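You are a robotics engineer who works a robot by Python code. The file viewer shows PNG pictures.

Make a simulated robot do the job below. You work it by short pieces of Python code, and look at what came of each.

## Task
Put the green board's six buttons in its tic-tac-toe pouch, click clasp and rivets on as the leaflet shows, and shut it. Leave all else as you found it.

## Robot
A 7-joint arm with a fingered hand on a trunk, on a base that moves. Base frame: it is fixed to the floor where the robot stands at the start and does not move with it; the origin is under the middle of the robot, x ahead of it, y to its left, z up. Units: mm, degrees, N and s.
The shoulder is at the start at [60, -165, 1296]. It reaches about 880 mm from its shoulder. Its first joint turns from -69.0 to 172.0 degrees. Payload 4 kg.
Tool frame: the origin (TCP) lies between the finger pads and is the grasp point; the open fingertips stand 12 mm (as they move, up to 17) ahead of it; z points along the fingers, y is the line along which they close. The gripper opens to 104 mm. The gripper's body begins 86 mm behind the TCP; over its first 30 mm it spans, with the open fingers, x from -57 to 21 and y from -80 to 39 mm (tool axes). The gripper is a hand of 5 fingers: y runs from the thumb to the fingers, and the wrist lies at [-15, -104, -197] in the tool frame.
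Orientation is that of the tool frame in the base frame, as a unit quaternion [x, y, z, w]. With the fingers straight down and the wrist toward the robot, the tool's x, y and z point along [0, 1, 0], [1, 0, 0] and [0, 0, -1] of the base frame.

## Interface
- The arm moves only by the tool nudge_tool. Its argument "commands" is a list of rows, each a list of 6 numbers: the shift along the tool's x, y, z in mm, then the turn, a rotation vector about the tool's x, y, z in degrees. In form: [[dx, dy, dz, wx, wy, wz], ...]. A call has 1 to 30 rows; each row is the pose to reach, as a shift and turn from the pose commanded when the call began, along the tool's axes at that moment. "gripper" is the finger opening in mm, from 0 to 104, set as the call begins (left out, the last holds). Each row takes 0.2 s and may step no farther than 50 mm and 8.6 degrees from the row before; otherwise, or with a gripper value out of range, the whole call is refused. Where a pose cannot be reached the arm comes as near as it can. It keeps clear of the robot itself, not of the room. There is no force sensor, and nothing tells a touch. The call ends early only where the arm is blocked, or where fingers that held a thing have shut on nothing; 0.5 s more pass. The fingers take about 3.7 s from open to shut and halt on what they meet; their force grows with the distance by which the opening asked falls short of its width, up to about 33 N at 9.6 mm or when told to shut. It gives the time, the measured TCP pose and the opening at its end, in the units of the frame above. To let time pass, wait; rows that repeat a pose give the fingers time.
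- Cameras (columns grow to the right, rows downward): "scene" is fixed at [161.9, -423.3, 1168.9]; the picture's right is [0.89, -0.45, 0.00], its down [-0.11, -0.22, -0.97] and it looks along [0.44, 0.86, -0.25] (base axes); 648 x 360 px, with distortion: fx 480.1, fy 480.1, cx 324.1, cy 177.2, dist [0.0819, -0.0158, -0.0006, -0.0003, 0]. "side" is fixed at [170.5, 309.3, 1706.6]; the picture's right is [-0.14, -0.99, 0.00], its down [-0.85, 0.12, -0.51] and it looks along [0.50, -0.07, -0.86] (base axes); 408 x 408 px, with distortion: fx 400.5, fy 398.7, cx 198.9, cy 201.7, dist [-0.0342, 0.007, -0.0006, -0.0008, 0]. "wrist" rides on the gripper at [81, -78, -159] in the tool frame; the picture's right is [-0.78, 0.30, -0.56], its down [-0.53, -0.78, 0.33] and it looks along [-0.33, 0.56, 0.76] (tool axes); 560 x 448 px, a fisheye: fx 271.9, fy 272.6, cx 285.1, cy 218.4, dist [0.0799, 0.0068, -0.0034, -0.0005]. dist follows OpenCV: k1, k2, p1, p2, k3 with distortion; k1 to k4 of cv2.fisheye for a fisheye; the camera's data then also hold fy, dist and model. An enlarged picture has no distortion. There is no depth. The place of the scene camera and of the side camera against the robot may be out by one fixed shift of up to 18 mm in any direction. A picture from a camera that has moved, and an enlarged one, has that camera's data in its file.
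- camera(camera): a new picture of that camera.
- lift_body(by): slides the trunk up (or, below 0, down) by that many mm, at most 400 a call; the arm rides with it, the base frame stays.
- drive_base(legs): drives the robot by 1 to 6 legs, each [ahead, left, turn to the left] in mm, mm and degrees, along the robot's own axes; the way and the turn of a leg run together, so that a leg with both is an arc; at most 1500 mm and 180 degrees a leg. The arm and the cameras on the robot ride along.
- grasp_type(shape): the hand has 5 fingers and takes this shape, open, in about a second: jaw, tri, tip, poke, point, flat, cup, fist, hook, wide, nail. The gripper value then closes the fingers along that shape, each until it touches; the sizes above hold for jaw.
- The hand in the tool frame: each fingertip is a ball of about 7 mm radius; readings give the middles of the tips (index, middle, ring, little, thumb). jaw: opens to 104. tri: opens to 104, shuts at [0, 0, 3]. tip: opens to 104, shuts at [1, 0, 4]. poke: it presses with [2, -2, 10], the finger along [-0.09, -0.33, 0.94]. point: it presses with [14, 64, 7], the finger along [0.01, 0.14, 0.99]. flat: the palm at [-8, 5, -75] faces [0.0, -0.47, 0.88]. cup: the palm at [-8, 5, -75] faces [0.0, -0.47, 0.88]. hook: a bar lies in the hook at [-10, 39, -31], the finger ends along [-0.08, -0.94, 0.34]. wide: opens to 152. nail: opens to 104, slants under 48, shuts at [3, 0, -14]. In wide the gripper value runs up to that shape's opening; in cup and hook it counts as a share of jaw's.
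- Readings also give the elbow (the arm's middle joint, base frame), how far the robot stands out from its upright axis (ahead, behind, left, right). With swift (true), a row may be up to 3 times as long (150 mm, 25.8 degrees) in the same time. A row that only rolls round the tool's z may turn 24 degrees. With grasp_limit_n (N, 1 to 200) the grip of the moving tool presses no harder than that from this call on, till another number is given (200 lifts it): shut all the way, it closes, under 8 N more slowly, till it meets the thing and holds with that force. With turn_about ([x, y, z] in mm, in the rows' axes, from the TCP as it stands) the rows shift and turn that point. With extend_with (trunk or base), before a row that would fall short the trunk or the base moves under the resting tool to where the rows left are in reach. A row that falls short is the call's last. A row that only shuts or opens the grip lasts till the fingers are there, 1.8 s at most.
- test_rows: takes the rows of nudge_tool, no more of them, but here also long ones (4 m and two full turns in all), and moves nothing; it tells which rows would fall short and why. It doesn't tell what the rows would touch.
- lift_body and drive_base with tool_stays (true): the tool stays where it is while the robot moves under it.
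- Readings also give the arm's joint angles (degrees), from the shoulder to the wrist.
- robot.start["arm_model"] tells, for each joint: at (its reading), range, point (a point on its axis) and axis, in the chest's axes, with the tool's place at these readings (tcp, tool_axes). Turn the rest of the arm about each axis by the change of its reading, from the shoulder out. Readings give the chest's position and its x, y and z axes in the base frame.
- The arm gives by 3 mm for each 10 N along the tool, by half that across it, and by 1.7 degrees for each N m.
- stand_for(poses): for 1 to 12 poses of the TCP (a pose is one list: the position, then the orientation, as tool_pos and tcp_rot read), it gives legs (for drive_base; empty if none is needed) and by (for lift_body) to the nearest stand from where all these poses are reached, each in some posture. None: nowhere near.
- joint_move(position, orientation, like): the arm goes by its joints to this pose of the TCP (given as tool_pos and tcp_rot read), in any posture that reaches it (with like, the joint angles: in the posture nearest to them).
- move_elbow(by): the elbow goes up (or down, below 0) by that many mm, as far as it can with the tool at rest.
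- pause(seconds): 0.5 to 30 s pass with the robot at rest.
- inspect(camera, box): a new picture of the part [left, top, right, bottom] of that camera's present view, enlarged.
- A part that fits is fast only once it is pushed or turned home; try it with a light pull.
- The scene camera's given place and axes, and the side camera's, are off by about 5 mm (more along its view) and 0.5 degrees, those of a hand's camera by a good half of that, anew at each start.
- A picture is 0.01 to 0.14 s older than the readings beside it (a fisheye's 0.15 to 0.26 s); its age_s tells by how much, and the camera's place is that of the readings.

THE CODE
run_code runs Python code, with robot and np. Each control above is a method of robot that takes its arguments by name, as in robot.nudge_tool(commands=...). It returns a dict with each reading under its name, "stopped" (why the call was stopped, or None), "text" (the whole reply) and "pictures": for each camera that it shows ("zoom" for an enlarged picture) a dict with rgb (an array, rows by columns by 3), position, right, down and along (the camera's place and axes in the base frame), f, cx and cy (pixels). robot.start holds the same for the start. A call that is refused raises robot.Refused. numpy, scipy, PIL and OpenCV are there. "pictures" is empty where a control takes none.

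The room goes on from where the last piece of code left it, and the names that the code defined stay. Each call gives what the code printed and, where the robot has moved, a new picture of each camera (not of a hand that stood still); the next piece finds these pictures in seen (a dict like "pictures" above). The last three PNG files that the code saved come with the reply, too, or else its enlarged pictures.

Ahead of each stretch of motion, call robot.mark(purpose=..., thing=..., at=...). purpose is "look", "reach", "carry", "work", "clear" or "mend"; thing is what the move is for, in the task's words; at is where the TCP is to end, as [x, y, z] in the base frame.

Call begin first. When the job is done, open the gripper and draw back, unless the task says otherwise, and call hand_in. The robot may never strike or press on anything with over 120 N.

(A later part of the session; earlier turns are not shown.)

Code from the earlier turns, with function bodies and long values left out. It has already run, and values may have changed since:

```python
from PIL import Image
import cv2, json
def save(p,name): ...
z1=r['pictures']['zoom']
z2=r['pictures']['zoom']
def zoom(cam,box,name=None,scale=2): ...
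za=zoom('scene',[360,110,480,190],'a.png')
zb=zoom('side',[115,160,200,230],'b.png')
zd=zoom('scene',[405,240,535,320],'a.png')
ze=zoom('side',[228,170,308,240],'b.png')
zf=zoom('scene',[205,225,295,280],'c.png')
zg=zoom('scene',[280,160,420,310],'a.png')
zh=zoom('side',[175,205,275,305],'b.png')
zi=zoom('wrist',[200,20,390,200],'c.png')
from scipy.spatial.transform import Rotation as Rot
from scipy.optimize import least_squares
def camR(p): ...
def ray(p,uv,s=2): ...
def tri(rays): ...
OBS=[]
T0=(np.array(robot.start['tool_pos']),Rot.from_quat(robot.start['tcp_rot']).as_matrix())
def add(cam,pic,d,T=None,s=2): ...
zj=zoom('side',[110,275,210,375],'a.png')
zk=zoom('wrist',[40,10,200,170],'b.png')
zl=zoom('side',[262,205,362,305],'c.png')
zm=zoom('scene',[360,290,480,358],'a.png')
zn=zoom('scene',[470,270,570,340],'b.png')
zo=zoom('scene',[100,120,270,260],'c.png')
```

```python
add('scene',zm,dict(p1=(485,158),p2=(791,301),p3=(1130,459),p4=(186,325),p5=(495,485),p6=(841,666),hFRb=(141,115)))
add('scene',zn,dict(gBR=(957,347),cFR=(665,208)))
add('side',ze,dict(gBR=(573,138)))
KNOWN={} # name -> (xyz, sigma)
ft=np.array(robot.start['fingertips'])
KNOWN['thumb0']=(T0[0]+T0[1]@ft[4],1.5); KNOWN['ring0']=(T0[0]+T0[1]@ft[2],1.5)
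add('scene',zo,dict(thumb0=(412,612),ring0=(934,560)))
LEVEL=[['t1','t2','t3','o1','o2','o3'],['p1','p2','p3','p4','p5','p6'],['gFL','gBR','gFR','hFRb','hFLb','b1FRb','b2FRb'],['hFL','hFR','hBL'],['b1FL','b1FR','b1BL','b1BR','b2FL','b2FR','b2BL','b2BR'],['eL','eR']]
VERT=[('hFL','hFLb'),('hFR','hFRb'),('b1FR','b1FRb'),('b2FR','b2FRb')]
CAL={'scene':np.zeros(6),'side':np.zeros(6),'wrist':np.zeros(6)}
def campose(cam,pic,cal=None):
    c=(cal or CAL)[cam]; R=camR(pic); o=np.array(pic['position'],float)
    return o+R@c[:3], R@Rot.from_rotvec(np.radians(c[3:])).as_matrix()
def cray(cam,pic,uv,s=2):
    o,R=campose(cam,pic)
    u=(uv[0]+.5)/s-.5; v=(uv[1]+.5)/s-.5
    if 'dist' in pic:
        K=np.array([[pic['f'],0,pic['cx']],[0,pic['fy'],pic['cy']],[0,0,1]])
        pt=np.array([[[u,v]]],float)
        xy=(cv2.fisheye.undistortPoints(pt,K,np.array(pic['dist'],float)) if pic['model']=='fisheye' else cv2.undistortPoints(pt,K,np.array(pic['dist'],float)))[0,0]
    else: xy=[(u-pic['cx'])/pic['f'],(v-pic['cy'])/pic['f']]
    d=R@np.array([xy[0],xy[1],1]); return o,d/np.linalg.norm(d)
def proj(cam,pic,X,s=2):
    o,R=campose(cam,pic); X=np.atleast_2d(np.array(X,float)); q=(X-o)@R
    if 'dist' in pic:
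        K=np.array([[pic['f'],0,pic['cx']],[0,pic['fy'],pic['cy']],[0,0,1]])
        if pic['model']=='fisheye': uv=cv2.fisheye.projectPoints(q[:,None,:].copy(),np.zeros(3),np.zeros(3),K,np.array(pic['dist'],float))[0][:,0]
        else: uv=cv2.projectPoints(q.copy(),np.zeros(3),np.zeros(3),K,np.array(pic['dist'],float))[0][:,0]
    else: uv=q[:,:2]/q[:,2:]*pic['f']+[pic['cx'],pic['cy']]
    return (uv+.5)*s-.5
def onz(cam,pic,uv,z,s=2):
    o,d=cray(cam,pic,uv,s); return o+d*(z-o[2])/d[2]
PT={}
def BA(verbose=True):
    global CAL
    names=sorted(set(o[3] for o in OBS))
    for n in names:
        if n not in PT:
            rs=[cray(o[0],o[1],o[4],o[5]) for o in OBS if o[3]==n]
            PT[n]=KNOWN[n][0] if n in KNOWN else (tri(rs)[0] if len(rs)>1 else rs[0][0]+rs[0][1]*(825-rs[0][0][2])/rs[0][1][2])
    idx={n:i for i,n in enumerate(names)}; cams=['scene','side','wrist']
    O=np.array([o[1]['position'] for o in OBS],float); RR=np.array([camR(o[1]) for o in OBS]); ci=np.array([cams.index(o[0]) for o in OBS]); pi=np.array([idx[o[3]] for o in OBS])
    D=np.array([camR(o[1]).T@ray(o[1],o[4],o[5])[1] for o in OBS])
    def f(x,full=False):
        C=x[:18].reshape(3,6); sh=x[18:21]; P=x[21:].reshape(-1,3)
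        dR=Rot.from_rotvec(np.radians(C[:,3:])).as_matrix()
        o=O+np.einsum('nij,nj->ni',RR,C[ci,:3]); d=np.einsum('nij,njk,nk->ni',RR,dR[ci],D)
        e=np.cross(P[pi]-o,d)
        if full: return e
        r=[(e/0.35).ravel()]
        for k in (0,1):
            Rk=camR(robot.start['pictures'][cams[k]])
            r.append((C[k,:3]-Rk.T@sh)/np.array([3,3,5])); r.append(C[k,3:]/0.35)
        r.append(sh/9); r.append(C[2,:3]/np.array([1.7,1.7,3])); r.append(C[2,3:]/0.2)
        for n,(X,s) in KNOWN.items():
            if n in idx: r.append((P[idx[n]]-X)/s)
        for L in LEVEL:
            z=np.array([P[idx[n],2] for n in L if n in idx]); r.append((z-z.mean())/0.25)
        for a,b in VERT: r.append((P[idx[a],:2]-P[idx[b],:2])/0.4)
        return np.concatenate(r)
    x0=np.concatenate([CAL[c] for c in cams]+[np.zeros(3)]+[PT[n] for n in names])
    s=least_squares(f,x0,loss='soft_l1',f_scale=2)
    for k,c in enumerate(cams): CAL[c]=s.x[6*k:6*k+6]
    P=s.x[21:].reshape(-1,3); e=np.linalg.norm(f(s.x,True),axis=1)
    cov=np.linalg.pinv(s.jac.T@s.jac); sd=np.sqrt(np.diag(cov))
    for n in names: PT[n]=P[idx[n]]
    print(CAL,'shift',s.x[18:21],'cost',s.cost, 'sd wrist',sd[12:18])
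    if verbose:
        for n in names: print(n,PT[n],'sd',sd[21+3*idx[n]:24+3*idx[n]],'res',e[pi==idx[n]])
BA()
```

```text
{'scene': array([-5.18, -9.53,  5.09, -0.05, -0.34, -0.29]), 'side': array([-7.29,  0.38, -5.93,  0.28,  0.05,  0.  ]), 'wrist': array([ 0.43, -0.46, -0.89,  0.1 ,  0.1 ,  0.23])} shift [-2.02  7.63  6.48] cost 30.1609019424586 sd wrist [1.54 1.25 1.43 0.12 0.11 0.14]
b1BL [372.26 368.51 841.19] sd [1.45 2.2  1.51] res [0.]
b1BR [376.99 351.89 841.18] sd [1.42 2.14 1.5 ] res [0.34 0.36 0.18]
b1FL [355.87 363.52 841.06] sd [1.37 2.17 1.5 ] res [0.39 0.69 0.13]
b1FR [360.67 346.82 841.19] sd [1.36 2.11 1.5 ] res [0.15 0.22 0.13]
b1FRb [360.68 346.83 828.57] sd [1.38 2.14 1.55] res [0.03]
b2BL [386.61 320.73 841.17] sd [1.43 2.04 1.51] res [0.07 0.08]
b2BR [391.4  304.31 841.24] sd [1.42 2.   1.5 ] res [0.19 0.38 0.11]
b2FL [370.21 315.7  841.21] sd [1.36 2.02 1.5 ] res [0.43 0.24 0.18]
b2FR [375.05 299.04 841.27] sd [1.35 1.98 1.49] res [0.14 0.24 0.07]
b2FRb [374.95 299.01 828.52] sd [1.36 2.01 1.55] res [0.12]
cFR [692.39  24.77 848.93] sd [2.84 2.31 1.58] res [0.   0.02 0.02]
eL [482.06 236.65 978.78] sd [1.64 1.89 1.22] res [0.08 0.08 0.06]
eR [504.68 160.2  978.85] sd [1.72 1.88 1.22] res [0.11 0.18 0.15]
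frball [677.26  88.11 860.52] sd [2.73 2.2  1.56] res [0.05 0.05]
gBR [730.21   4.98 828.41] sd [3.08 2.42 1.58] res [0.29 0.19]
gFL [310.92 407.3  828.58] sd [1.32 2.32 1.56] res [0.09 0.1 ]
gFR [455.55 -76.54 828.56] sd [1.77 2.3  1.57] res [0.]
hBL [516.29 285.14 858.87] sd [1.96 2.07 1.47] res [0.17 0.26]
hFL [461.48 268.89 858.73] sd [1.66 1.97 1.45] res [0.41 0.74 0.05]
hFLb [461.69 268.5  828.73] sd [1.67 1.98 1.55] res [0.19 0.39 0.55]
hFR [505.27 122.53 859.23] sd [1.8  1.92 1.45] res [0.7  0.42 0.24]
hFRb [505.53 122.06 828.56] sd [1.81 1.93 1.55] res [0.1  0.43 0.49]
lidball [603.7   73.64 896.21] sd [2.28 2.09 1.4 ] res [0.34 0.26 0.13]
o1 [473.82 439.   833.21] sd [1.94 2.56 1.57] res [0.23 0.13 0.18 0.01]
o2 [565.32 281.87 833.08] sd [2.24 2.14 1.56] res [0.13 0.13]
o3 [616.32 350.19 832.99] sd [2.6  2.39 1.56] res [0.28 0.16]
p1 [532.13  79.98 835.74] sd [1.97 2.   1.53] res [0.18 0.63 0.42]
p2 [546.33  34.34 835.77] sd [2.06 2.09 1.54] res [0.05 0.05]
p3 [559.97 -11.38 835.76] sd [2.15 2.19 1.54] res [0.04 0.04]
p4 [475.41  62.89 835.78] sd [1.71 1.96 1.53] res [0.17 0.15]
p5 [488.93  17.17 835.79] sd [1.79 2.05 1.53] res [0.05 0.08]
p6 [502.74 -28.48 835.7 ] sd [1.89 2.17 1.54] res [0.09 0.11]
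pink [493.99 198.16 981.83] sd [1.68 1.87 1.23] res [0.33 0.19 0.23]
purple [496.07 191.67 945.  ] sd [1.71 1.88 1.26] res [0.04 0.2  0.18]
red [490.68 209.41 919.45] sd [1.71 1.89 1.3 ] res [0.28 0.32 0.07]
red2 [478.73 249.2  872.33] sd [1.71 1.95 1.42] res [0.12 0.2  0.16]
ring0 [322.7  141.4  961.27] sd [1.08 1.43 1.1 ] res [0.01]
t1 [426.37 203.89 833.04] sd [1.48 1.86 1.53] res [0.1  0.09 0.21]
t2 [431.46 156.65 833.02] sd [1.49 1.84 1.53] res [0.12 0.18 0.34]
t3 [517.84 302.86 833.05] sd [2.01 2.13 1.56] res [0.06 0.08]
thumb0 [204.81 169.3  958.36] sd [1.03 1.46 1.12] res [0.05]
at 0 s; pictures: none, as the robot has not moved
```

```python
YAW=16.6
RB=Rot.from_euler('z',YAW,degrees=True).as_matrix()
def B(X): 
    O=(PT['eL']+PT['eR'])/2; O=np.array([O[0],O[1],PT['gFL'][2]]); return (np.array(X)-O)@RB
def W(b):
    O=(PT['eL']+PT['eR'])/2; O=np.array([O[0],O[1],PT['gFL'][2]]); return np.array(b)@RB.T+O
for n in PT: print(n,B(PT[n]))
ZB=PT['gFL'][2]
print('clasp top, side cam')
for uv in [(550,224),(70,443),(540,258),(110,453),(170,552),(636,337)]: print(uv,B(onz('side',ze,uv,PT['cFR'][2])))
print('clasp bottom scene')
for uv in [(198,367),(962,660),(1084,562)]: print(uv,B(onz('scene',zd,uv,ZB)))
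for uv in [(1035,446),(975,541)]: print(uv,B(onz('scene',zd,uv,PT['cFR'][2])))
print('lid top', B(tri([cray('scene',zd,(962,312)),cray('side',ze,(713,310))])[0]), B(tri([cray('scene',zd,(175,56)),cray('side',ze,(208,542))])[0]))
print('pouch top')
for a,b in [((609,121),(301,238)),]:
    print(tri([cray('scene',za,a),cray('side',zh,b)]))
for z in (988.5,):
  for uv in [(187,300),(228,385),(260,394),(660,222),(703,185),(663,115),(620,101),(220,268),(215,280),(620,110),(260,381),(670,206)]: print(uv,B(onz('side',zh,uv,z)))
print('leaflet')
print(B(tri([cray('scene',z2,(524,49),1),cray('side',z1,(342,41),1)])[0]))
print(B(tri([cray('scene',z2,(106,250),1),cray('side',z1,(94,371),1)])[0]))
print('button dia',np.linalg.norm(onz('side',zh,(427,765),832)-onz('side',zh,(506,765),832)))
print('rivet dia',np.linalg.norm(onz('side',zj,(432,481),848)-onz('side',zj,(483,481),848)))
rv1=np.mean([PT['b1'+k] for k in ('FL','FR','BL','BR')],0);rv2=np.mean([PT['b2'+k] for k in ('FL','FR','BL','BR')],0)
for h in (0,6,8,9,10,11): print(h,proj('scene',zf,rv1+[0,0,h]),proj('scene',zf,rv2+[0,0,h]))
print(proj('scene',zf,[rv2+robot.start['pictures']['scene']['right']*k for k in (-6.5,6.5)]))
zoom('side',[50,190,115,255],'a.png');zoom('scene',[365,125,405,160],'b.png');zoom('scene',[395,112,485,165],'c.png')
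```

```text
b1BL [-67.47 197.59  12.61]
b1BR [-67.68 180.31  12.6 ]
b1FL [-84.61 197.5   12.48]
b1FR [-84.77 180.12  12.62]
b1FRb [-84.76 180.12  -0.01]
b2BL [-67.37 147.7   12.59]
b2BR [-67.47 130.6   12.66]
b2FL [-84.53 147.58  12.63]
b2FR [-84.65 130.22  12.69]
b2FRb [-84.74 130.22  -0.06]
cFR [ 141.11 -223.27   20.35]
eL [  0.08  39.86 150.21]
eR [ -0.08 -39.86 150.27]
frball [ 144.71 -158.26   31.94]
gBR [ 171.7  -253.05   -0.17]
gFL [-115.17  252.29    0.  ]
gFR [-114.79 -252.7    -0.02]
hBL [46.74 76.55 30.29]
hFL [-10.43  76.63  30.16]
hFLb [-10.34  76.21   0.15]
hFR [-10.28 -76.13  30.65]
hFRb [-10.16 -76.66  -0.02]
lidball [  70.08 -151.1    67.63]
o1 [ 50.   236.14   4.63]
o2 [92.8  59.41  4.5 ]
o3 [161.19 110.31   4.41]
p1 [   3.3  -124.58    7.16]
p2 [   3.87 -172.38    7.19]
p3 [   3.89 -220.09    7.18]
p4 [ -55.93 -124.75    7.21]
p5 [ -56.04 -172.44    7.21]
p6 [ -55.85 -220.12    7.12]
pink [  0.52  -0.44 153.25]
purple [  0.66  -7.24 116.42]
red [ 0.56 11.29 90.87]
red2 [ 0.48 52.84 43.75]
ring0 [-179.85   -5.89  132.7 ]
t1 [-62.65  24.38   4.46]
t2 [-71.27 -22.34   4.45]
t3 [53.28 93.09  4.47]
thumb0 [-284.85   54.53  129.78]
clasp top, side cam
(550, 224) [ 141.11 -223.27   20.35]
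(70, 443) [135.24 -83.62  20.35]
(540, 258) [ 133.37 -215.72   20.35]
(110, 453) [128.64 -91.19  20.35]
(170, 552) [ 98.23 -91.51  20.35]
(636, 337) [ 103.26 -225.39   20.35]
clasp bottom scene
(198, 367) [ 91.12 -85.86   0.  ]
(962, 660) [  96.79 -225.07    0.  ]
(1084, 562) [ 139.78 -223.77    0.  ]
(1035, 446) [ 132.74 -216.88   20.35]
(975, 541) [  96.66 -225.14   20.35]
lid top [  83.65 -225.08   62.58] [ 78.64 -86.21  62.28]
pouch top
(array([ 555.66,  208.34, 1044.34]), [68.6, 68.6])
(187, 300) [ 30.81  65.72 159.92]
(228, 385) [  6.14  66.17 159.92]
(260, 394) [  0.77  60.16 159.92]
(660, 222) [  0.84 -50.01 159.92]
(703, 185) [  5.38 -64.81 159.92]
(663, 115) [ 27.02 -65.4  159.92]
(620, 101) [ 35.15 -57.45 159.92]
(220, 268) [ 35.27  54.7  159.92]
(215, 280) [ 32.83  57.2  159.92]
(620, 110) [ 32.86 -56.2  159.92]
(260, 381) [  3.84  58.7  159.92]
(670, 206) [  3.69 -54.44 159.92]
leaflet
[363.76 -33.72 235.69]
[214.49 382.55 -22.22]
button dia 21.813283512145997
rivet dia 13.326176009958159
0 [[415.32 331.18]] [[628.7  444.14]]
6 [[413.33 289.49]] [[627.02 400.84]]
8 [[412.66 275.56]] [[626.46 386.38]]
9 [[412.33 268.59]] [[626.18 379.13]]
10 [[411.99 261.62]] [[625.9  371.89]]
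11 [[411.66 254.64]] [[625.62 364.64]]
[[578.16 443.84]
 [679.25 444.45]]
at 0 s; pictures: a.png, b.png, c.png
```

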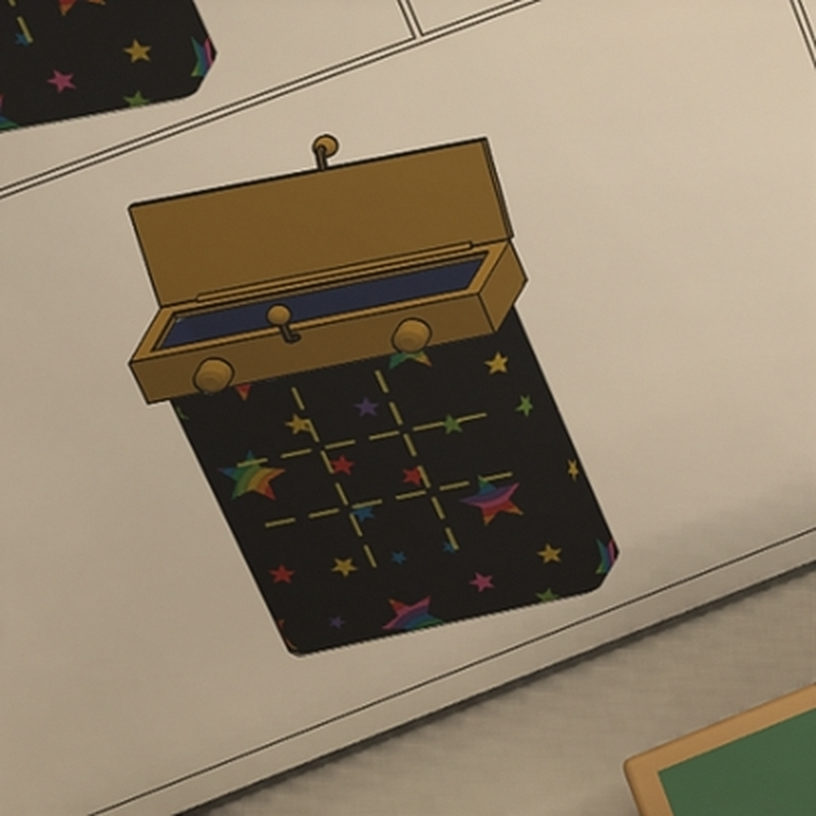

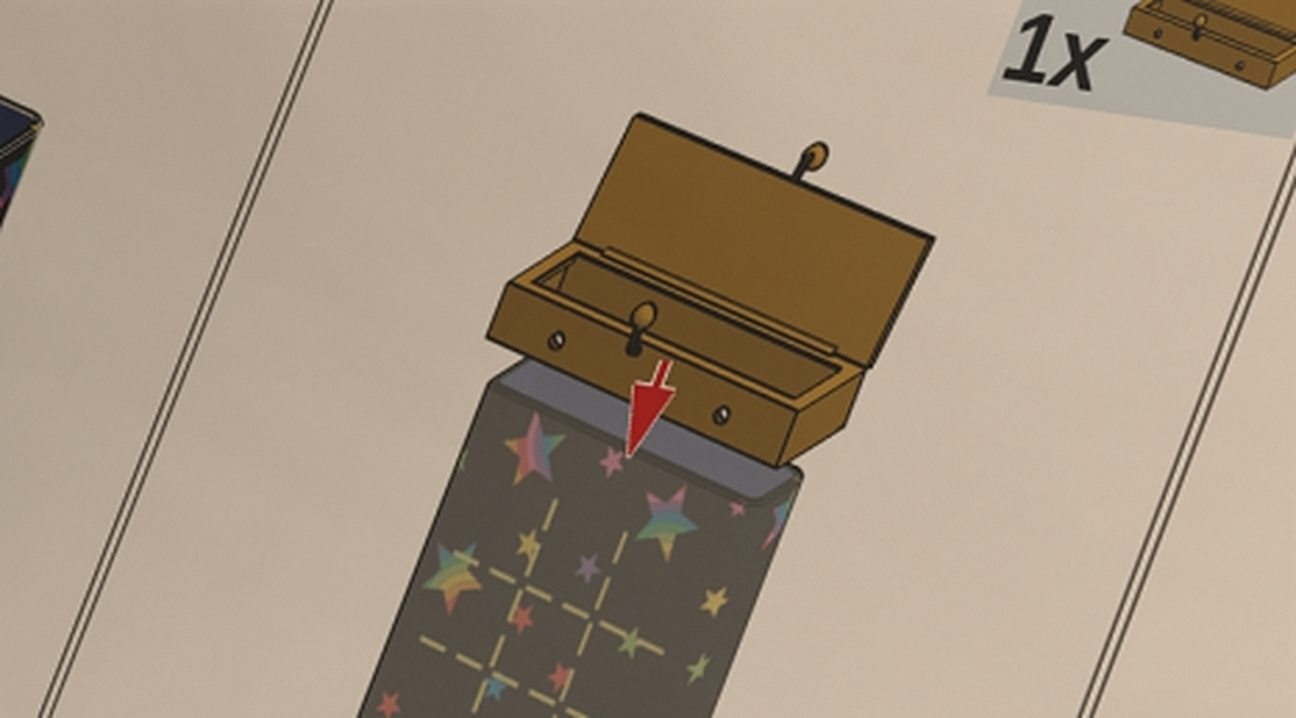

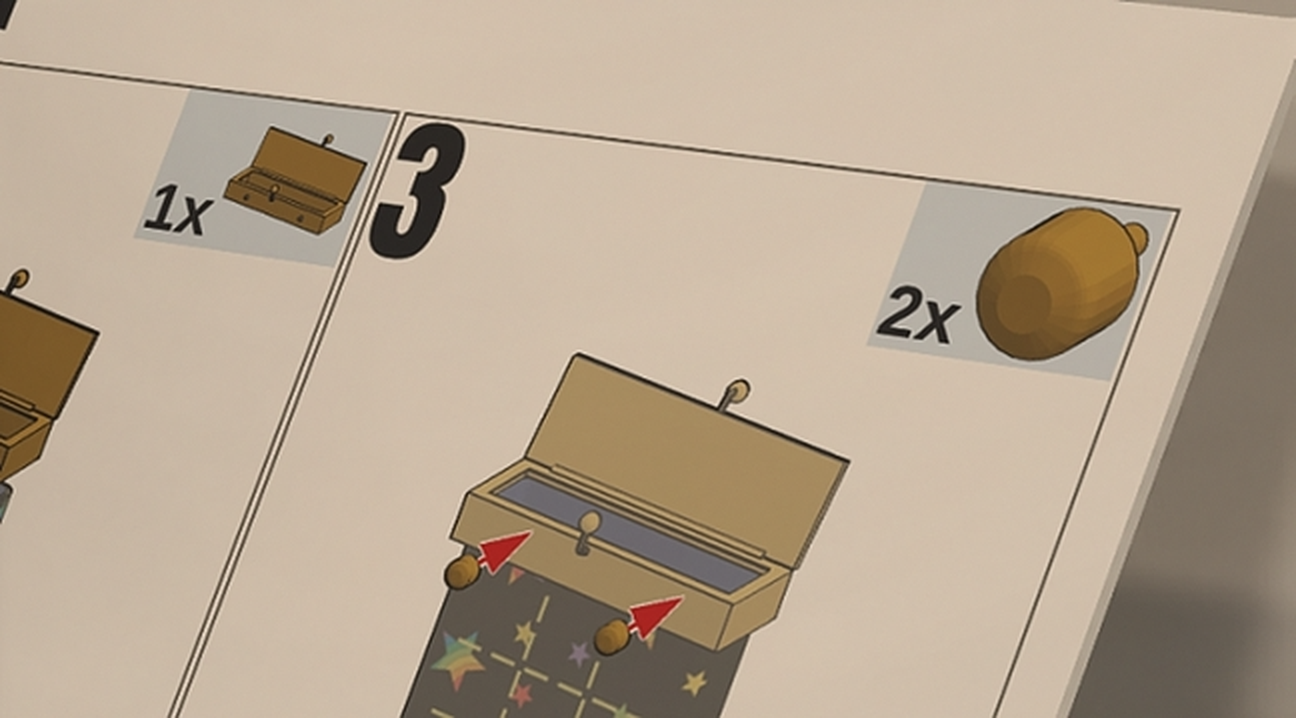

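```python
AM=robot.start['arm_model']; q0=np.array(AM['at']); QR=np.array(AM['range']); AP=np.array(AM['point']); AX=np.array(AM['axis']); AX/=np.linalg.norm(AX,axis=1)[:,None]
def fk(q,chest):
    R=np.eye(3);t=np.array(chest,float);pts=[];ax=[]
    Rs=Rot.from_rotvec(AX*np.radians(np.array(q)-q0)[:,None]).as_matrix()
    for i in range(7):
        pts.append(R@AP[i]+t);ax.append(R@AX[i]); t=t+R@(AP[i]-Rs[i]@AP[i]); R=R@Rs[i]
    return R@np.array(AM['tcp'])+t, R@np.array(AM['tool_axes']).T, np.array(pts),np.array(ax)
CH0=np.array(robot.start['chest position'])
def Rz(a): return Rot.from_euler('z',a,degrees=True).as_matrix()
def Rx(a): return Rot.from_euler('x',a,degrees=True).as_matrix()
def Ry(a): return Rot.from_euler('y',a,degrees=True).as_matrix()
RD=np.array([[0,1,0],[1,0,0],[0,0,-1.]]).T
def ori(head,pitch=0,roll=0): # heading in board frame of tool y; pitch about tool x; roll about tool y
    return RB@Rz(head)@RD@Ry(roll)@Rx(pitch)
def ik(p,R,chest,qi,w=0.02):
    mid=QR.mean(1);hw=(QR[:,1]-QR[:,0])/2
    def f(q):
        a,b,_,_=fk(q,chest); return np.concatenate([a-p,300*Rot.from_matrix(R.T@b).as_rotvec(),w*30*((q-mid)/hw)**3])
    s=least_squares(f,np.clip(qi,QR[:,0]+.1,QR[:,1]-.1),bounds=(QR[:,0],QR[:,1]),max_nfev=80); return s.x,np.linalg.norm(s.fun[:6])
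keys={'t1':([-62,24,0],ori(0)),'t2':([-71,-22,0],ori(0)),'drop0':([18,0,165],ori(0)),'drop45':([18,0,165],ori(45)),'drop90':([18,0,165],ori(90)),'o1':([50,236,0],ori(30)),'o3':([161,110,0],ori(0)),'o3b':([161,110,0],ori(-30)),'t3':([53,93,0],ori(0,0,-25)),'o2':([93,59,0],ori(-70)),'o2b':([93,59,0],ori(-45,0,-15)),
'clpick':([118,-154,0],ori(92)),'clmid':([60,-70,200],ori(0)),'clplace':([18,0,170],ori(-90)),'clpickB':([118,-154,0],ori(-88)),'clplaceB':([18,0,170],ori(90)),
'rv':([-76,189,22],ori(0)),'rvin':([-15,40,150],ori(0,-90)),'rvin2':([-15,-40,150],ori(0,-90)),'rv90':([-76,189,22],ori(90)),'rvin90':([-15,40,150],ori(90,0,-90)),'rvin90b':([-15,-40,150],ori(90,0,-90))}
for dz in (0,110):
    print('trunk',dz)
    for k,(b,R) in keys.items():
        q,e=ik(W(b),R,CH0+[0,0,dz],np.array([50,0,-70,70,140,80,-100.]))
        P=fk(q,CH0+[0,0,dz])[2]
        print(k,q.round(0),round(e,1),'elbow',B(P[3]).round(0),'wr',B(P[5]).round(0),'z',(RB.T@R[:,2]).round(2))
```

```text
trunk 0
t1 [  14.   -8.  -54.   88.  164.   74. -140.] 0.0 elbow [-412. -190.  146.] wr [-166.    9.  197.] z [ 0.  0. -1.]
t2 [   9.   -5.  -47.   95.  164.   73. -148.] 0.0 elbow [-444. -201.  136.] wr [-175.  -37.  197.] z [ 0.  0. -1.]
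drop0 [  26.  -23.  -36.   91.  164.   90. -160.] 0.0 elbow [-336. -130.  197.] wr [-86. -15. 362.] z [ 0.  0. -1.]
drop45 [  22.  -19.  -50.   93.  164.   81. -172.] 157.9 elbow [-360. -141.  178.] wr [-138.   36.  327.] z [ 0.  0. -1.]
drop90 [ 81.   3. -95.  66. 113. -57. -54.] 0.0 elbow [-198. -321.  411.] wr [  33. -104.  362.] z [ 0.  0. -1.]
o1 [  25.  -23.  -66.   57.  164.   44. -144.] 105.1 elbow [-344. -121.  194.] wr [-134.  119.  162.] z [ 0.  0. -1.]
o3 [  38.  -23.  -53.   44.  164.   48. -128.] 89.1 elbow [-289. -139.  231.] wr [-31.  43. 181.] z [ 0.  0. -1.]
o3b [  40.  -23.  -59.   45.  164.   63. -100.] 110.0 elbow [-281. -141.  240.] wr [-34.  59. 195.] z [ 0.  0. -1.]
t3 [  37.  -23.  -72.   52.  164.   75. -130.] 53.7 elbow [-295. -135.  228.] wr [-91. 110. 188.] z [ 0.   -0.42 -0.91]
o2 [ 37. -23. -57.  50. 164.  91. -71.] 99.8 elbow [-290. -138.  231.] wr [-45.  66. 206.] z [ 0.  0. -1.]
o2b [ 39. -23. -60.  49. 164.  88. -98.] 102.0 elbow [-285. -139.  236.] wr [-44.  70. 206.] z [-0.18 -0.18 -0.97]
clpick [  67.   -9.  -92.    7.  124.  -68. -105.] 40.1 elbow [-206. -239.  336.] wr [  90. -253.  212.] z [ 0.  0. -1.]
clmid [  31.  -23.  -25.   90.  164.   91. -170.] 13.7 elbow [-310. -140.  212.] wr [-53. -78. 392.] z [ 0.  0. -1.]
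clplace [ 43. -23. -49.  63. 164. 115. -68.] 85.8 elbow [-268. -147.  252.] wr [-23.  46. 327.] z [ 0.  0. -1.]
clpickB [ 54. -23. -38.  20. 164.  85. -68.] 34.0 elbow [-230. -161.  300.] wr [ 63. -68. 208.] z [ 0.  0. -1.]
clplaceB [ 79.   4. -91.  66. 109. -59. -53.] 0.0 elbow [-200. -322.  402.] wr [  33. -104.  367.] z [ 0.  0. -1.]
rv [  24.  -23.  -74.   70.  164.   78. -119.] 16.2 elbow [-355. -117.  189.] wr [-191.  158.  215.] z [ 0.  0. -1.]
rvin [ 17.  -5. -73.  65.  57.  71. -53.] 0.0 elbow [-406. -209.  146.] wr [-212.   25.   46.] z [ 1. -0. -0.]
rvin2 [ 15.   6. -66.  75.  54.  66. -48.] 0.0 elbow [-434. -267.  140.] wr [-212.  -55.   46.] z [ 1. -0. -0.]
rv90 [ 54. -19. -89.  54.  79. -50. -42.] 0.0 elbow [-237. -176.  283.] wr [-61.  85. 219.] z [ 0.  0. -1.]
rvin90 [  55.   14. -108.   99.  123.   46. -157.] 0.0 elbow [-279. -360.  269.] wr [-212.  -64.  165.] z [ 1. -0. -0.]
rvin90b [  52.   27. -102.  104.  114.   37. -151.] 0.0 elbow [-326. -425.  271.] wr [-212. -144.  165.] z [ 1. -0. -0.]
trunk 110
t1 [  14.   -9.  -56.   68.  159.   56. -132.] 0.0 elbow [-415. -185.  256.] wr [-166.    9.  197.] z [ 0.  0. -1.]
t2 [  12.   -2.  -54.   76.  163.   56. -135.] 0.0 elbow [-433. -221.  248.] wr [-175.  -37.  197.] z [ 0.  0. -1.]
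drop0 [  20.  -18.  -39.   81.  164.   74. -155.] 0.0 elbow [-367. -149.  283.] wr [-86. -15. 362.] z [ 0.  0. -1.]
drop45 [  98.  -11. -147.   76.  164.    1.  -37.] 17.1 elbow [-181. -245.  606.] wr [-38. -98. 359.] z [ 0.  0. -1.]
drop90 [ 68.  -0. -93.  55. 107. -54. -64.] 0.0 elbow [-212. -293.  449.] wr [  33. -104.  362.] z [ 0.  0. -1.]
o1 [  28.  -23.  -73.   40.  164.   29. -133.] 112.1 elbow [-335. -123.  310.] wr [-136.   98.  191.] z [ 0.  0. -1.]
o3 [  37.  -23.  -59.   30.  164.   34. -119.] 110.9 elbow [-291. -138.  340.] wr [-45.  24. 213.] z [ 0.  0. -1.]
o3b [ 38. -23. -64.  33. 164.  51. -92.] 134.9 elbow [-289. -137.  342.] wr [-50.  42. 227.] z [ 0.  0. -1.]
t3 [  35.  -23.  -78.   38.  164.   61. -120.] 78.0 elbow [-306. -131.  329.] wr [-106.   89.  209.] z [ 0.   -0.42 -0.91]
o2 [ 34. -23. -60.  38. 164.  76. -65.] 121.1 elbow [-303. -134.  330.] wr [-61.  51. 231.] z [ 0.  0. -1.]
o2b [ 36. -23. -63.  37. 164.  74. -91.] 124.3 elbow [-298. -135.  335.] wr [-61.  55. 232.] z [-0.18 -0.18 -0.97]
clpick [  59.   -9. -103.    7.  135.  -57. -112.] 81.3 elbow [-228. -236.  402.] wr [  47. -247.  237.] z [ 0.  0. -1.]
clmid [  24.  -22.  -22.   81.  164.   75. -171.] 0.0 elbow [-345. -136.  298.] wr [-44. -85. 397.] z [ 0.  0. -1.]
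clplace [ 37. -23. -52.  59. 164. 115. -61.] 51.8 elbow [-291. -139.  340.] wr [-42.  62. 370.] z [ 0.  0. -1.]
clpickB [ 50. -23. -41.  11. 164.  70. -62.] 72.3 elbow [-243. -156.  390.] wr [ 25. -81. 231.] z [ 0.  0. -1.]
clplaceB [ 66.  -0. -88.  55. 101. -57. -62.] 0.0 elbow [-216. -293.  439.] wr [  33. -104.  367.] z [ 0.  0. -1.]
rv [  24.  -23.  -80.   52.  164.   61. -108.] 23.3 elbow [-355. -116.  299.] wr [-194.  149.  221.] z [ 0.  0. -1.]
rvin [ 23. -23. -90.  14.  70.  94. -29.] 2.3 elbow [-363. -113.  296.] wr [-213.   24.   48.] z [ 1. -0. -0.]
rvin2 [ 17.  -7. -66.  38.  46.  83. -30.] 0.0 elbow [-404. -200.  258.] wr [-212.  -55.   46.] z [ 1. -0. -0.]
rv90 [ 44. -23. -90.  35.  83. -42. -61.] 15.8 elbow [-273. -140.  358.] wr [-75.  73. 224.] z [ 0.  0. -1.]
rvin90 [  15.    8.  -66.   78.   51.   15. -122.] 0.0 elbow [-435. -278.  252.] wr [-212.  -64.  165.] z [ 1. -0. -0.]
rvin90b [  16.   18.  -63.   83.   35.   15. -102.] 0.0 elbow [-451. -335.  263.] wr [-212. -144.  165.] z [ 1. -0. -0.]
at 0 s; pictures: none, as the robot has not moved
```

```python
w0=robot.start['pictures']['wrist']; s0=robot.start['pictures']['scene']; d0=robot.start['pictures']['side']
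def big(p,name,s=2,g=1.0):
    a=(255*(p['rgb']/255.)**g).astype(np.uint8); im=Image.fromarray(a); im.resize((im.width*s,im.height*s),Image.LANCZOS).save(name)
big(w0,'a.png',2,.7);big(s0,'b.png',2,.8);big(d0,'c.png',2,.8)
def pose7(p,R): return [float(x) for x in np.concatenate([p,Rot.from_matrix(R).as_quat()])]
print(robot.stand_for(poses=[pose7(W(keys[k][0]),keys[k][1]) for k in ['t1','drop0','o1','o3','t3','o2b','clpick','clplace','rv','rvin90','rvin90b']])['text'])
print(B([60,-165,1296]),B([0,0,0]))
```

```text
legs: [[150.0, 75.0, 0.0]]
by: -100.0
[-519.13 -224.47  467.42] [-529.49  -49.21 -828.58]
at 0 s; pictures: scene, wrist, side, a.png, b.png, c.png
```

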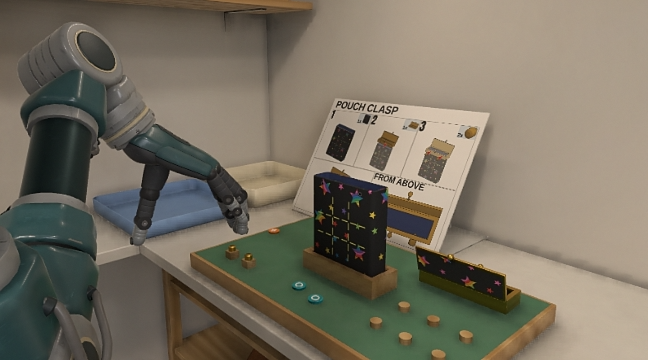

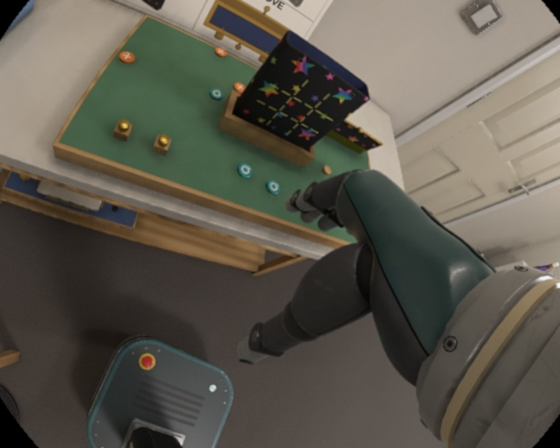

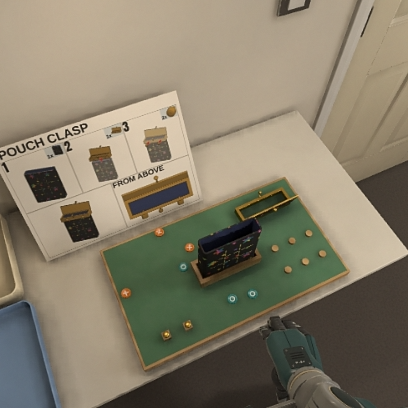

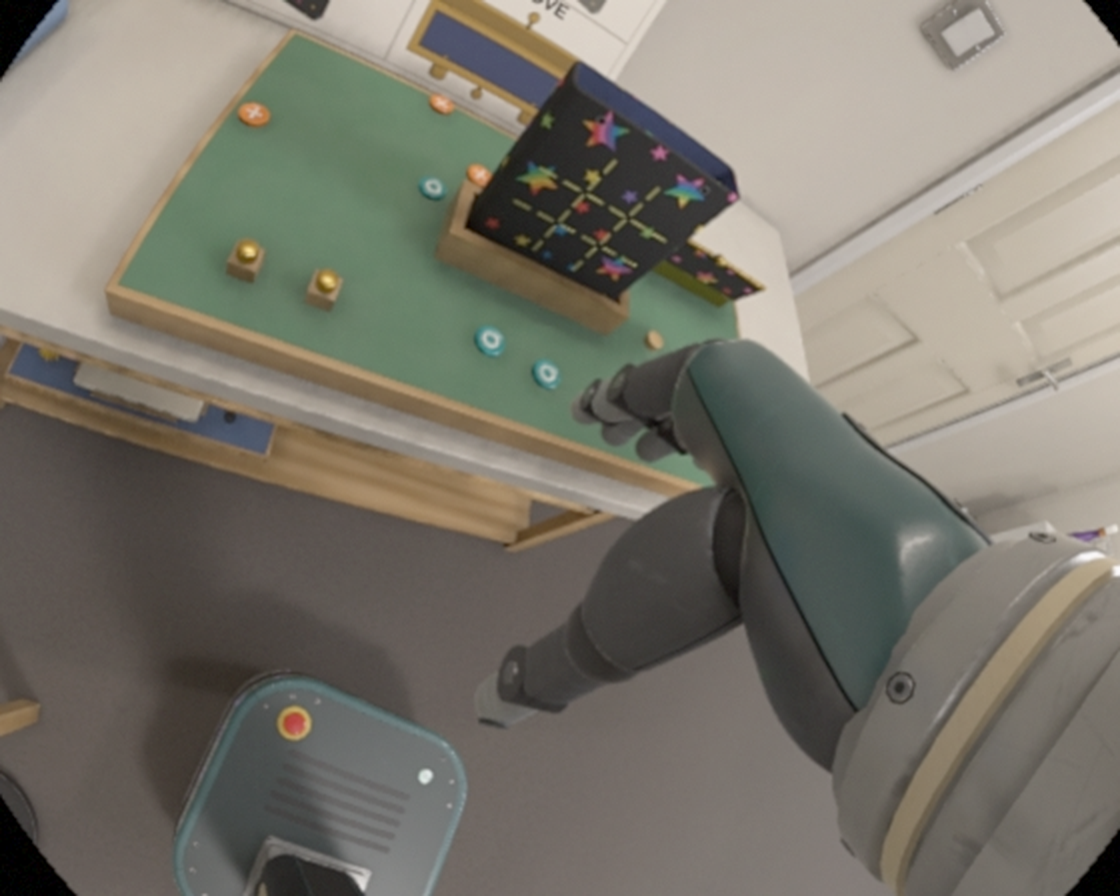

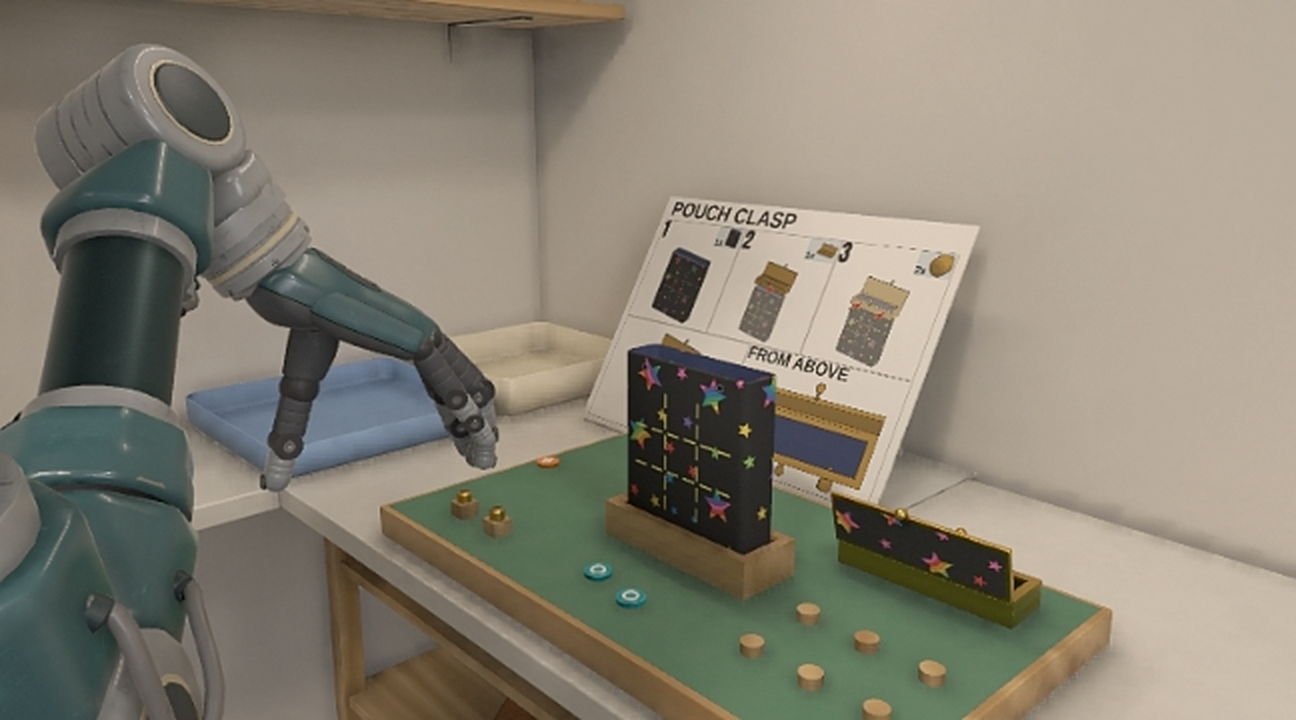

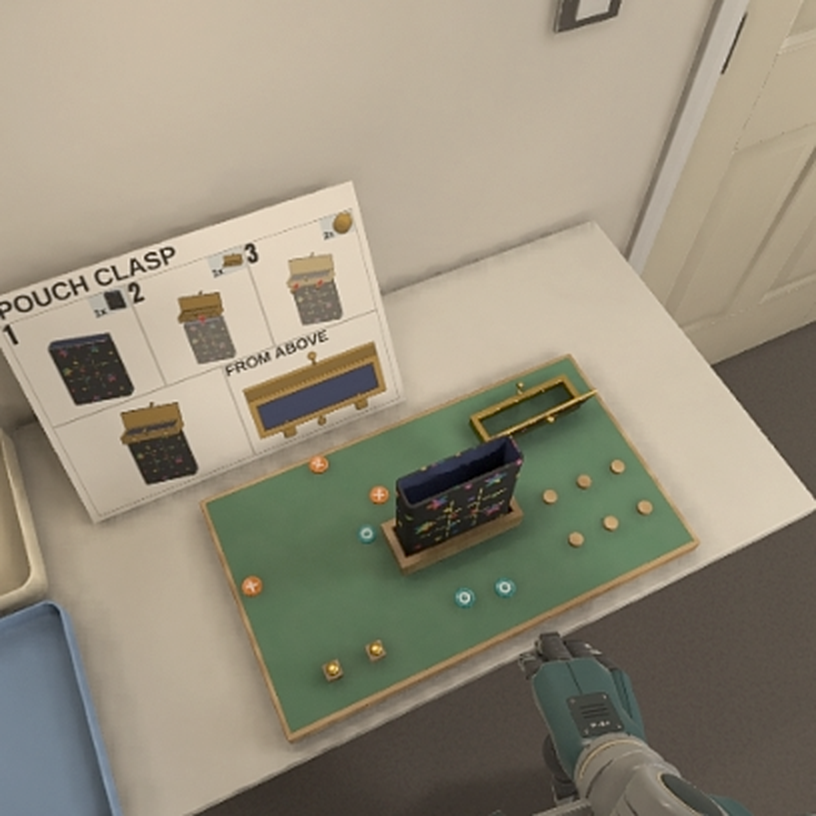

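```python
ZT=ZB-23
print('table edge',[B(onz('side',d0,uv,ZT)) for uv in [(190,815),(814,512),(596,222),(20,425)]])
print('inner corner',B(onz('scene',s0,(280,490),ZT)),B(onz('scene',s0,(196,508),ZT)))
print('legs',[B(onz('wrist',w0,uv,0)) for uv in [(505,547),(511,551),(38,705),(38,720),(36,830),(0,770)]])
for z in (100,150,200,250,300): print(z,'shelf',[B(onz('wrist',w0,uv,z)) for uv in [(505,541),(265,480),(5,400)]],'base',[onz('wrist',w0,uv,z) for uv in [(375,705),(205,770),(445,860)]])
print('tray',[B(onz('side',d0,uv,ZT+25)) for uv in [(62,605),(120,815)]])
print('leaflet',[B(onz('side',d0,uv,ZT)) for uv in [(97,521),(405,400)]])
```

```text
table edge [array([-141.27,  375.46,  -23.  ]), array([-142.38, -421.03,  -23.  ]), array([ 383.07, -433.87,  -23.  ]), array([391.42, 440.19, -23.  ])]
inner corner [-147.97  409.37  -23.  ] [-221.76  420.06  -23.  ]
legs [array([  29.66, -409.44, -828.58]), array([  23.36, -426.04, -828.58]), array([-458.74,  446.46, -828.58]), array([-483.61,  441.68, -828.58]), array([-671.07,  418.91, -828.58]), array([-584.23,  494.32, -828.58])]
100 shelf [array([  14.9 , -359.28, -728.58]), array([  14.34,  139.6 , -728.58]), array([  12.04,  634.49, -728.58])] base [array([202.59, -26.42, 100.  ]), array([-15.62, 192.55, 100.  ]), array([ -20.89, -261.88,  100.  ])]
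150 shelf [array([   0.44, -335.  , -678.58]), array([  -0.09,  139.45, -678.58]), array([  -2.28,  610.11, -678.58])] base [array([201.76, -12.92, 150.  ]), array([ -5.76, 195.33, 150.  ]), array([ -10.78, -236.85,  150.  ])]
200 shelf [array([ -14.03, -310.71, -628.58]), array([ -14.53,  139.31, -628.58]), array([ -16.61,  585.73, -628.58])] base [array([200.92,   0.58, 200.  ]), array([  4.09, 198.1 , 200.  ]), array([  -0.67, -211.82,  200.  ])]
250 shelf [array([ -28.49, -286.43, -578.58]), array([ -28.97,  139.16, -578.58]), array([ -30.93,  561.34, -578.58])] base [array([200.09,  14.08, 250.  ]), array([ 13.94, 200.88, 250.  ]), array([   9.44, -186.79,  250.  ])]
300 shelf [array([ -42.96, -262.14, -528.58]), array([ -43.4 ,  139.01, -528.58]), array([ -45.25,  536.96, -528.58])] base [array([199.26,  27.58, 300.  ]), array([ 23.8 , 203.65, 300.  ]), array([  19.55, -161.76,  300.  ])]
tray [array([118.69, 437.43,   2.  ]), array([-116.43,  434.02,    2.  ])]
leaflet [array([216.06, 381.18, -23.  ]), array([215.68, -32.12, -23.  ])]
at 0 s; pictures: none, as the robot has not moved
```

```python
p_0,R_0,P_0,A_0=fk(np.zeros(7),[0,0,0]); print(p_0,R_0,P_0,A_0,sep='\n')
print('wrist in tool',R_0.T@(P_0[5]-p_0),'axis7 in tool',R_0.T@A_0[6])
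```

```text
[  24.41 -149.84 -880.31]
[[ 0.   0.8 -0.6]
 [ 1.  -0.  -0. ]
 [-0.  -0.6 -0.8]]
[[  59.    -94.7     0.  ]
 [  59.   -164.7     0.  ]
 [  59.13 -164.68 -102.04]
 [  79.24 -164.69 -339.95]
 [  59.23 -164.72 -442.39]
 [  59.46 -164.74 -659.96]
 [  59.51 -164.78 -714.94]]
[[ 0. -1.  0.]
 [-1.  0. -0.]
 [ 0. -0. -1.]
 [-0. -1.  0.]
 [ 0. -0. -1.]
 [-0. -1.  0.]
 [ 0. -0. -1.]]
wrist in tool [ -14.92 -104.47 -197.16] axis7 in tool [-0.   0.6  0.8]
at 0 s; pictures: none, as the robot has not moved
```

```python
import warnings; warnings.filterwarnings('ignore')
WT=R_0.T@(P_0[5]-p_0); SH=np.array([59,-164.7,0.]); UA=np.array([20.2,0,-340.]); FA=np.array([-19.8,0,-320.])
L1=np.linalg.norm(UA);L2=np.linalg.norm(FA); A1=np.arctan2(20.2,340);A2=np.arctan2(19.8,320)
SW=np.radians(np.arange(-40,141,5))
def iks(p,R,stand,sw=SW):
    # stand = (x,y,heading,chest z) base frame; swivel 0 = elbow down, + = out to right
    Rc=Rz(stand[2]); c=np.array([stand[0],stand[1],stand[3]])
    w=Rc.T@(p+R@WT-c)-SH; Rt=Rc.T@R; d=np.linalg.norm(w)
    cs=(d*d-L1*L1-L2*L2)/(2*L1*L2)
    if abs(cs)>1: return None,None
    q4=np.arccos(cs)+A1+A2; R4=Ry(-np.degrees(q4)); w0_=UA+R4@FA
    a=w0_/d; b=UA-a*(UA@a); b/=np.linalg.norm(b); M0=np.array([a,b,np.cross(a,b)])
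    n=w/d; e1=np.array([0,0,-1.])+n*n[2]; e1/=np.linalg.norm(e1); e2=np.cross(e1,n)
    bb=np.cos(sw)[:,None]*e1+np.sin(sw)[:,None]*e2; nn=np.tile(n,(len(sw),1))
    Rs=np.stack([nn,bb,np.cross(nn,bb)],2)@M0
    q123=-Rot.from_matrix(Rs).as_euler('YXZ',degrees=True)
    Rw=np.transpose(Rs@R4,(0,2,1))@Rt@R_0.T
    q567=-Rot.from_matrix(Rw).as_euler('ZYZ',degrees=True)
    alt=q567*[1,-1,1]+[180,0,180]; alt=(alt+180)%360-180
    Q=np.stack([np.c_[q123,np.full(len(sw),np.degrees(q4)),x] for x in (alt,q567)])
    E=(Rs@UA+SH)@Rc.T+c
    return Q,E
def margin(Q): return np.minimum(Q-QR[:,0],QR[:,1]-Q).min(-1)
Q,E=iks(T0[0],T0[1],(0,0,0,1295.7),np.radians(np.array([-10,-5,0,5,10.])));print(Q[0],E)
def standB(u,v,h,z): p=W([u,v,0]); return (p[0],p[1],h+YAW,z)
def rep(st,ks):
    for k in ks:
        Q,E=iks(W(keys[k][0]),keys[k][1],st)
        if Q is None: print(k,'far');continue
        m=margin(Q); i=np.unravel_index(m.argmax(),m.shape)
        print(k.ljust(9),'|'.join(''.join('.' if x<0 else str(min(9,int(x/5))) for x in mm) for mm in m),Q[i].round(0))
ks=['t1','t2','drop0','o1','o3','t3','o2b','clpick','clmid','clplace','rv90','rvin90','rvin90b']
res=[]
for u in (-480,-440,-400,-360):
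  for v in (-40,0,40,80,120):
    for h in (-30,-15,0,15,30):
      for z in (1200,1250,1296,1350,1400):
        st=standB(u,v,h,z); ms=[]
        for k in ks:
            Q,E=iks(W(keys[k][0]),keys[k][1],st,SW[4:26:2]); ms.append(-99 if Q is None else margin(Q).max())
            if ms[-1]<0: break
        res.append((min(ms),u,v,h,z,ks[int(np.argmin(ms))]))
res.sort(reverse=True)
for r in res[:15]: print(r)
rep(standB(*res[0][1:5]),keys)
```

```text
[[  -5.04  -12.46  -68.44  120.76  134.66  106.73 -135.59]
 [  -1.01  -10.97  -70.3   120.76  137.99  109.81 -132.2 ]
 [   3.06   -9.61  -72.25  120.76  141.58  112.69 -128.54]
 [   7.15   -8.39  -74.28  120.76  145.44  115.34 -124.62]
 [  11.28   -7.32  -76.4   120.76  149.58  117.74 -120.41]] [[  37.56  -73.03  968.37]
 [  60.01  -81.35  965.46]
 [  82.87  -88.97  964.48]
 [ 105.97  -95.83  965.46]
 [ 129.13 -101.88  968.37]]
(np.float64(5.889847528585165), -440, 120, 30, 1400, 'clplace')
(np.float64(4.67188318541983), -400, 120, 30, 1400, 'clplace')
(np.float64(4.422982462658069), -440, 120, 15, 1400, 'clplace')
(np.float64(3.948267615941475), -480, 80, 30, 1400, 'clplace')
(np.float64(2.7874758420085186), -400, 120, 0, 1400, 'clplace')
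(np.float64(2.753831415198107), -400, 120, 15, 1400, 'clplace')
(np.float64(2.2804185243068105), -360, 120, -15, 1400, 'clplace')
(np.float64(2.1689187265353667), -440, 80, 30, 1400, 'clplace')
(np.float64(1.9673279610374266), -480, 120, 30, 1350, 'clplace')
(np.float64(1.8818419611882007), -360, 120, 30, 1400, 'drop0')
(np.float64(1.3106970229660249), -440, 80, 15, 1400, 'clplace')
(np.float64(1.1828572542862332), -480, 120, 15, 1350, 'clplace')
(np.float64(1.0794782062218928), -360, 120, 15, 1400, 'clplace')
(np.float64(1.0067781541906697), -480, 40, 15, 1400, 'clplace')
(np.float64(0.9706005481379236), -480, 40, 30, 1400, 'clplace')
t1        .................00000000000000......|......0012234555555566666666666666642 [-34.  36. -15. 113. -19. -54.  76.]
t2        .......................00000111111100|.........0012334554444444455566666666 [-34.  55. -28. 113. -22. -54. 101.]
drop0     .....................................|....00122222222222222222222222220.... [-13.  -9.  35. 132.   3. -79.  -5.]
drop45    ...0112233444444332110.....010.......|001112223344444444444444433210.....1. [ -10.    1.   44.  124. -142.   93.  134.]
drop90    ...........01123455666666655431......|...........01123455666666655431...... [-24.  44.  22. 109. -99.  77. 116.]
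o1        .....................................|..0112334556788999999999999987543210. [  9.  32. -42.  91.   3. -50.  49.]
o3        00..............................00000|0112233445667889999999999999998754320 [ 24.  47. -58.  81.   9. -52.  84.]
o3b       01122333322100...........001122333210|0112233445667788888888888889997653210 [ 49.  43. -95.  76.  25. -68. 124.]
t3        ..0112334443322100..........00112210.|..0112334566777666665555555666543210. [ -3.  17. -20.  92. -29. -77.  49.]
o2        00112234432110.......0012334566643210|0011223444443333333333344443322211100 [  57.   42. -110.   80. -130.   80.  -21.]
o2b       001122344332100.......001233456643210|0011223445544443333333444455566643210 [  58.   41. -110.   78.   46.  -81.  131.]
clpick    ......0123444555666677777777777777777|33333333444445556666777777777654321.. [  8.  46.   5.  38. -93.  79.  64.]
clmid     ..............01111222222210.........|0111223333333333333333333210........0 [  2.  -5.  52. 128.  10. -90. -20.]
clplace   ..0010...................001223310...|..0010...................00.......... [  82.   63. -120.  116. -112.   96.    0.]
clpickB   33344454432210........001233455677653|3334445566665555555555555666655443332 [  50.   62. -104.   73. -124.   68.  -28.]
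clplaceB  ...........01123445666666554320......|...........01123445666666554320...... [-25.  45.  23. 110. -98.  78. 117.]
rv        00123333322211100..............00....|001234456666666666665555555543210.... [-19.  12. -25. 110. -30. -69.  64.]
rvin      ...00112234455655443322110...........|..........0122344443322110........... [-28.  10.  -7.  79.  35.  84. -27.]
rvin2     ........00011223344556655443322100...|........000........001122333322100... [-33.  10.   5.  78.  32.  83. -15.]
rv90      ...011233445556667765543210..11...10.|...011234456777777777777777777764310. [-15.  20.  -7. 104.  47. -64. -56.]
rvin90    ............0011234444333333344455677|............0011234320...023344455677 [ -28.   60.  -46.  107.   76.   63. -128.]
rvin90b   ...0........0001122334433322222222222|...0........0001122334421....01222222 [-43.  -0.  32. 103. -42.  47. -34.]
at 0 s; pictures: none, as the robot has not moved
```

```python
robot.mark(purpose='reach',thing='button',at=[float(x) for x in PT['t2']])
r=robot.grasp_type(shape='nail'); print(r['text']); LAST=r
zp=zoom('scene',[100,120,270,260],'a.png'); zq=zoom('wrist',[220,150,460,390],'b.png'); zr=zoom('side',[240,300,348,408],'c.png')
```

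```text
clock: 0.9
tool_pos: [263.7, 169.4, 961.6]
tcp_rot: [0.707, 0.707, -0.001, -0.001]
grip_width: 103.4
shape: nail
fingertips: [[0.0, 57.5, 3.1], [-9.2, -2.6, -43.2], [-24.8, -8.3, -50.4], [-35.7, -9.2, -56.5], [0.4, -59.1, 2.4]]
joint angles: [6.2, -8.5, -74.2, 120.9, 144.5, 115.0, -125.3]
elbow: [101.3, -92.5, 964.4]
trunk travel left (down, up): [-791.0, 119.0]
robot x, y, heading: [-1.3, 1.1, -0.3]
stands out: [331.0, 240.0, 240.0, 240.0]
chest position: [0.3, -0.6, 1295.7]
chest axes: [[1.0, 0.0, -0.0007], [0.0, 1.0, 0.0003], [0.0007, -0.0003, 1.0]]
at 1 s; pictures: scene, wrist, side, a.png, b.png, c.png
```

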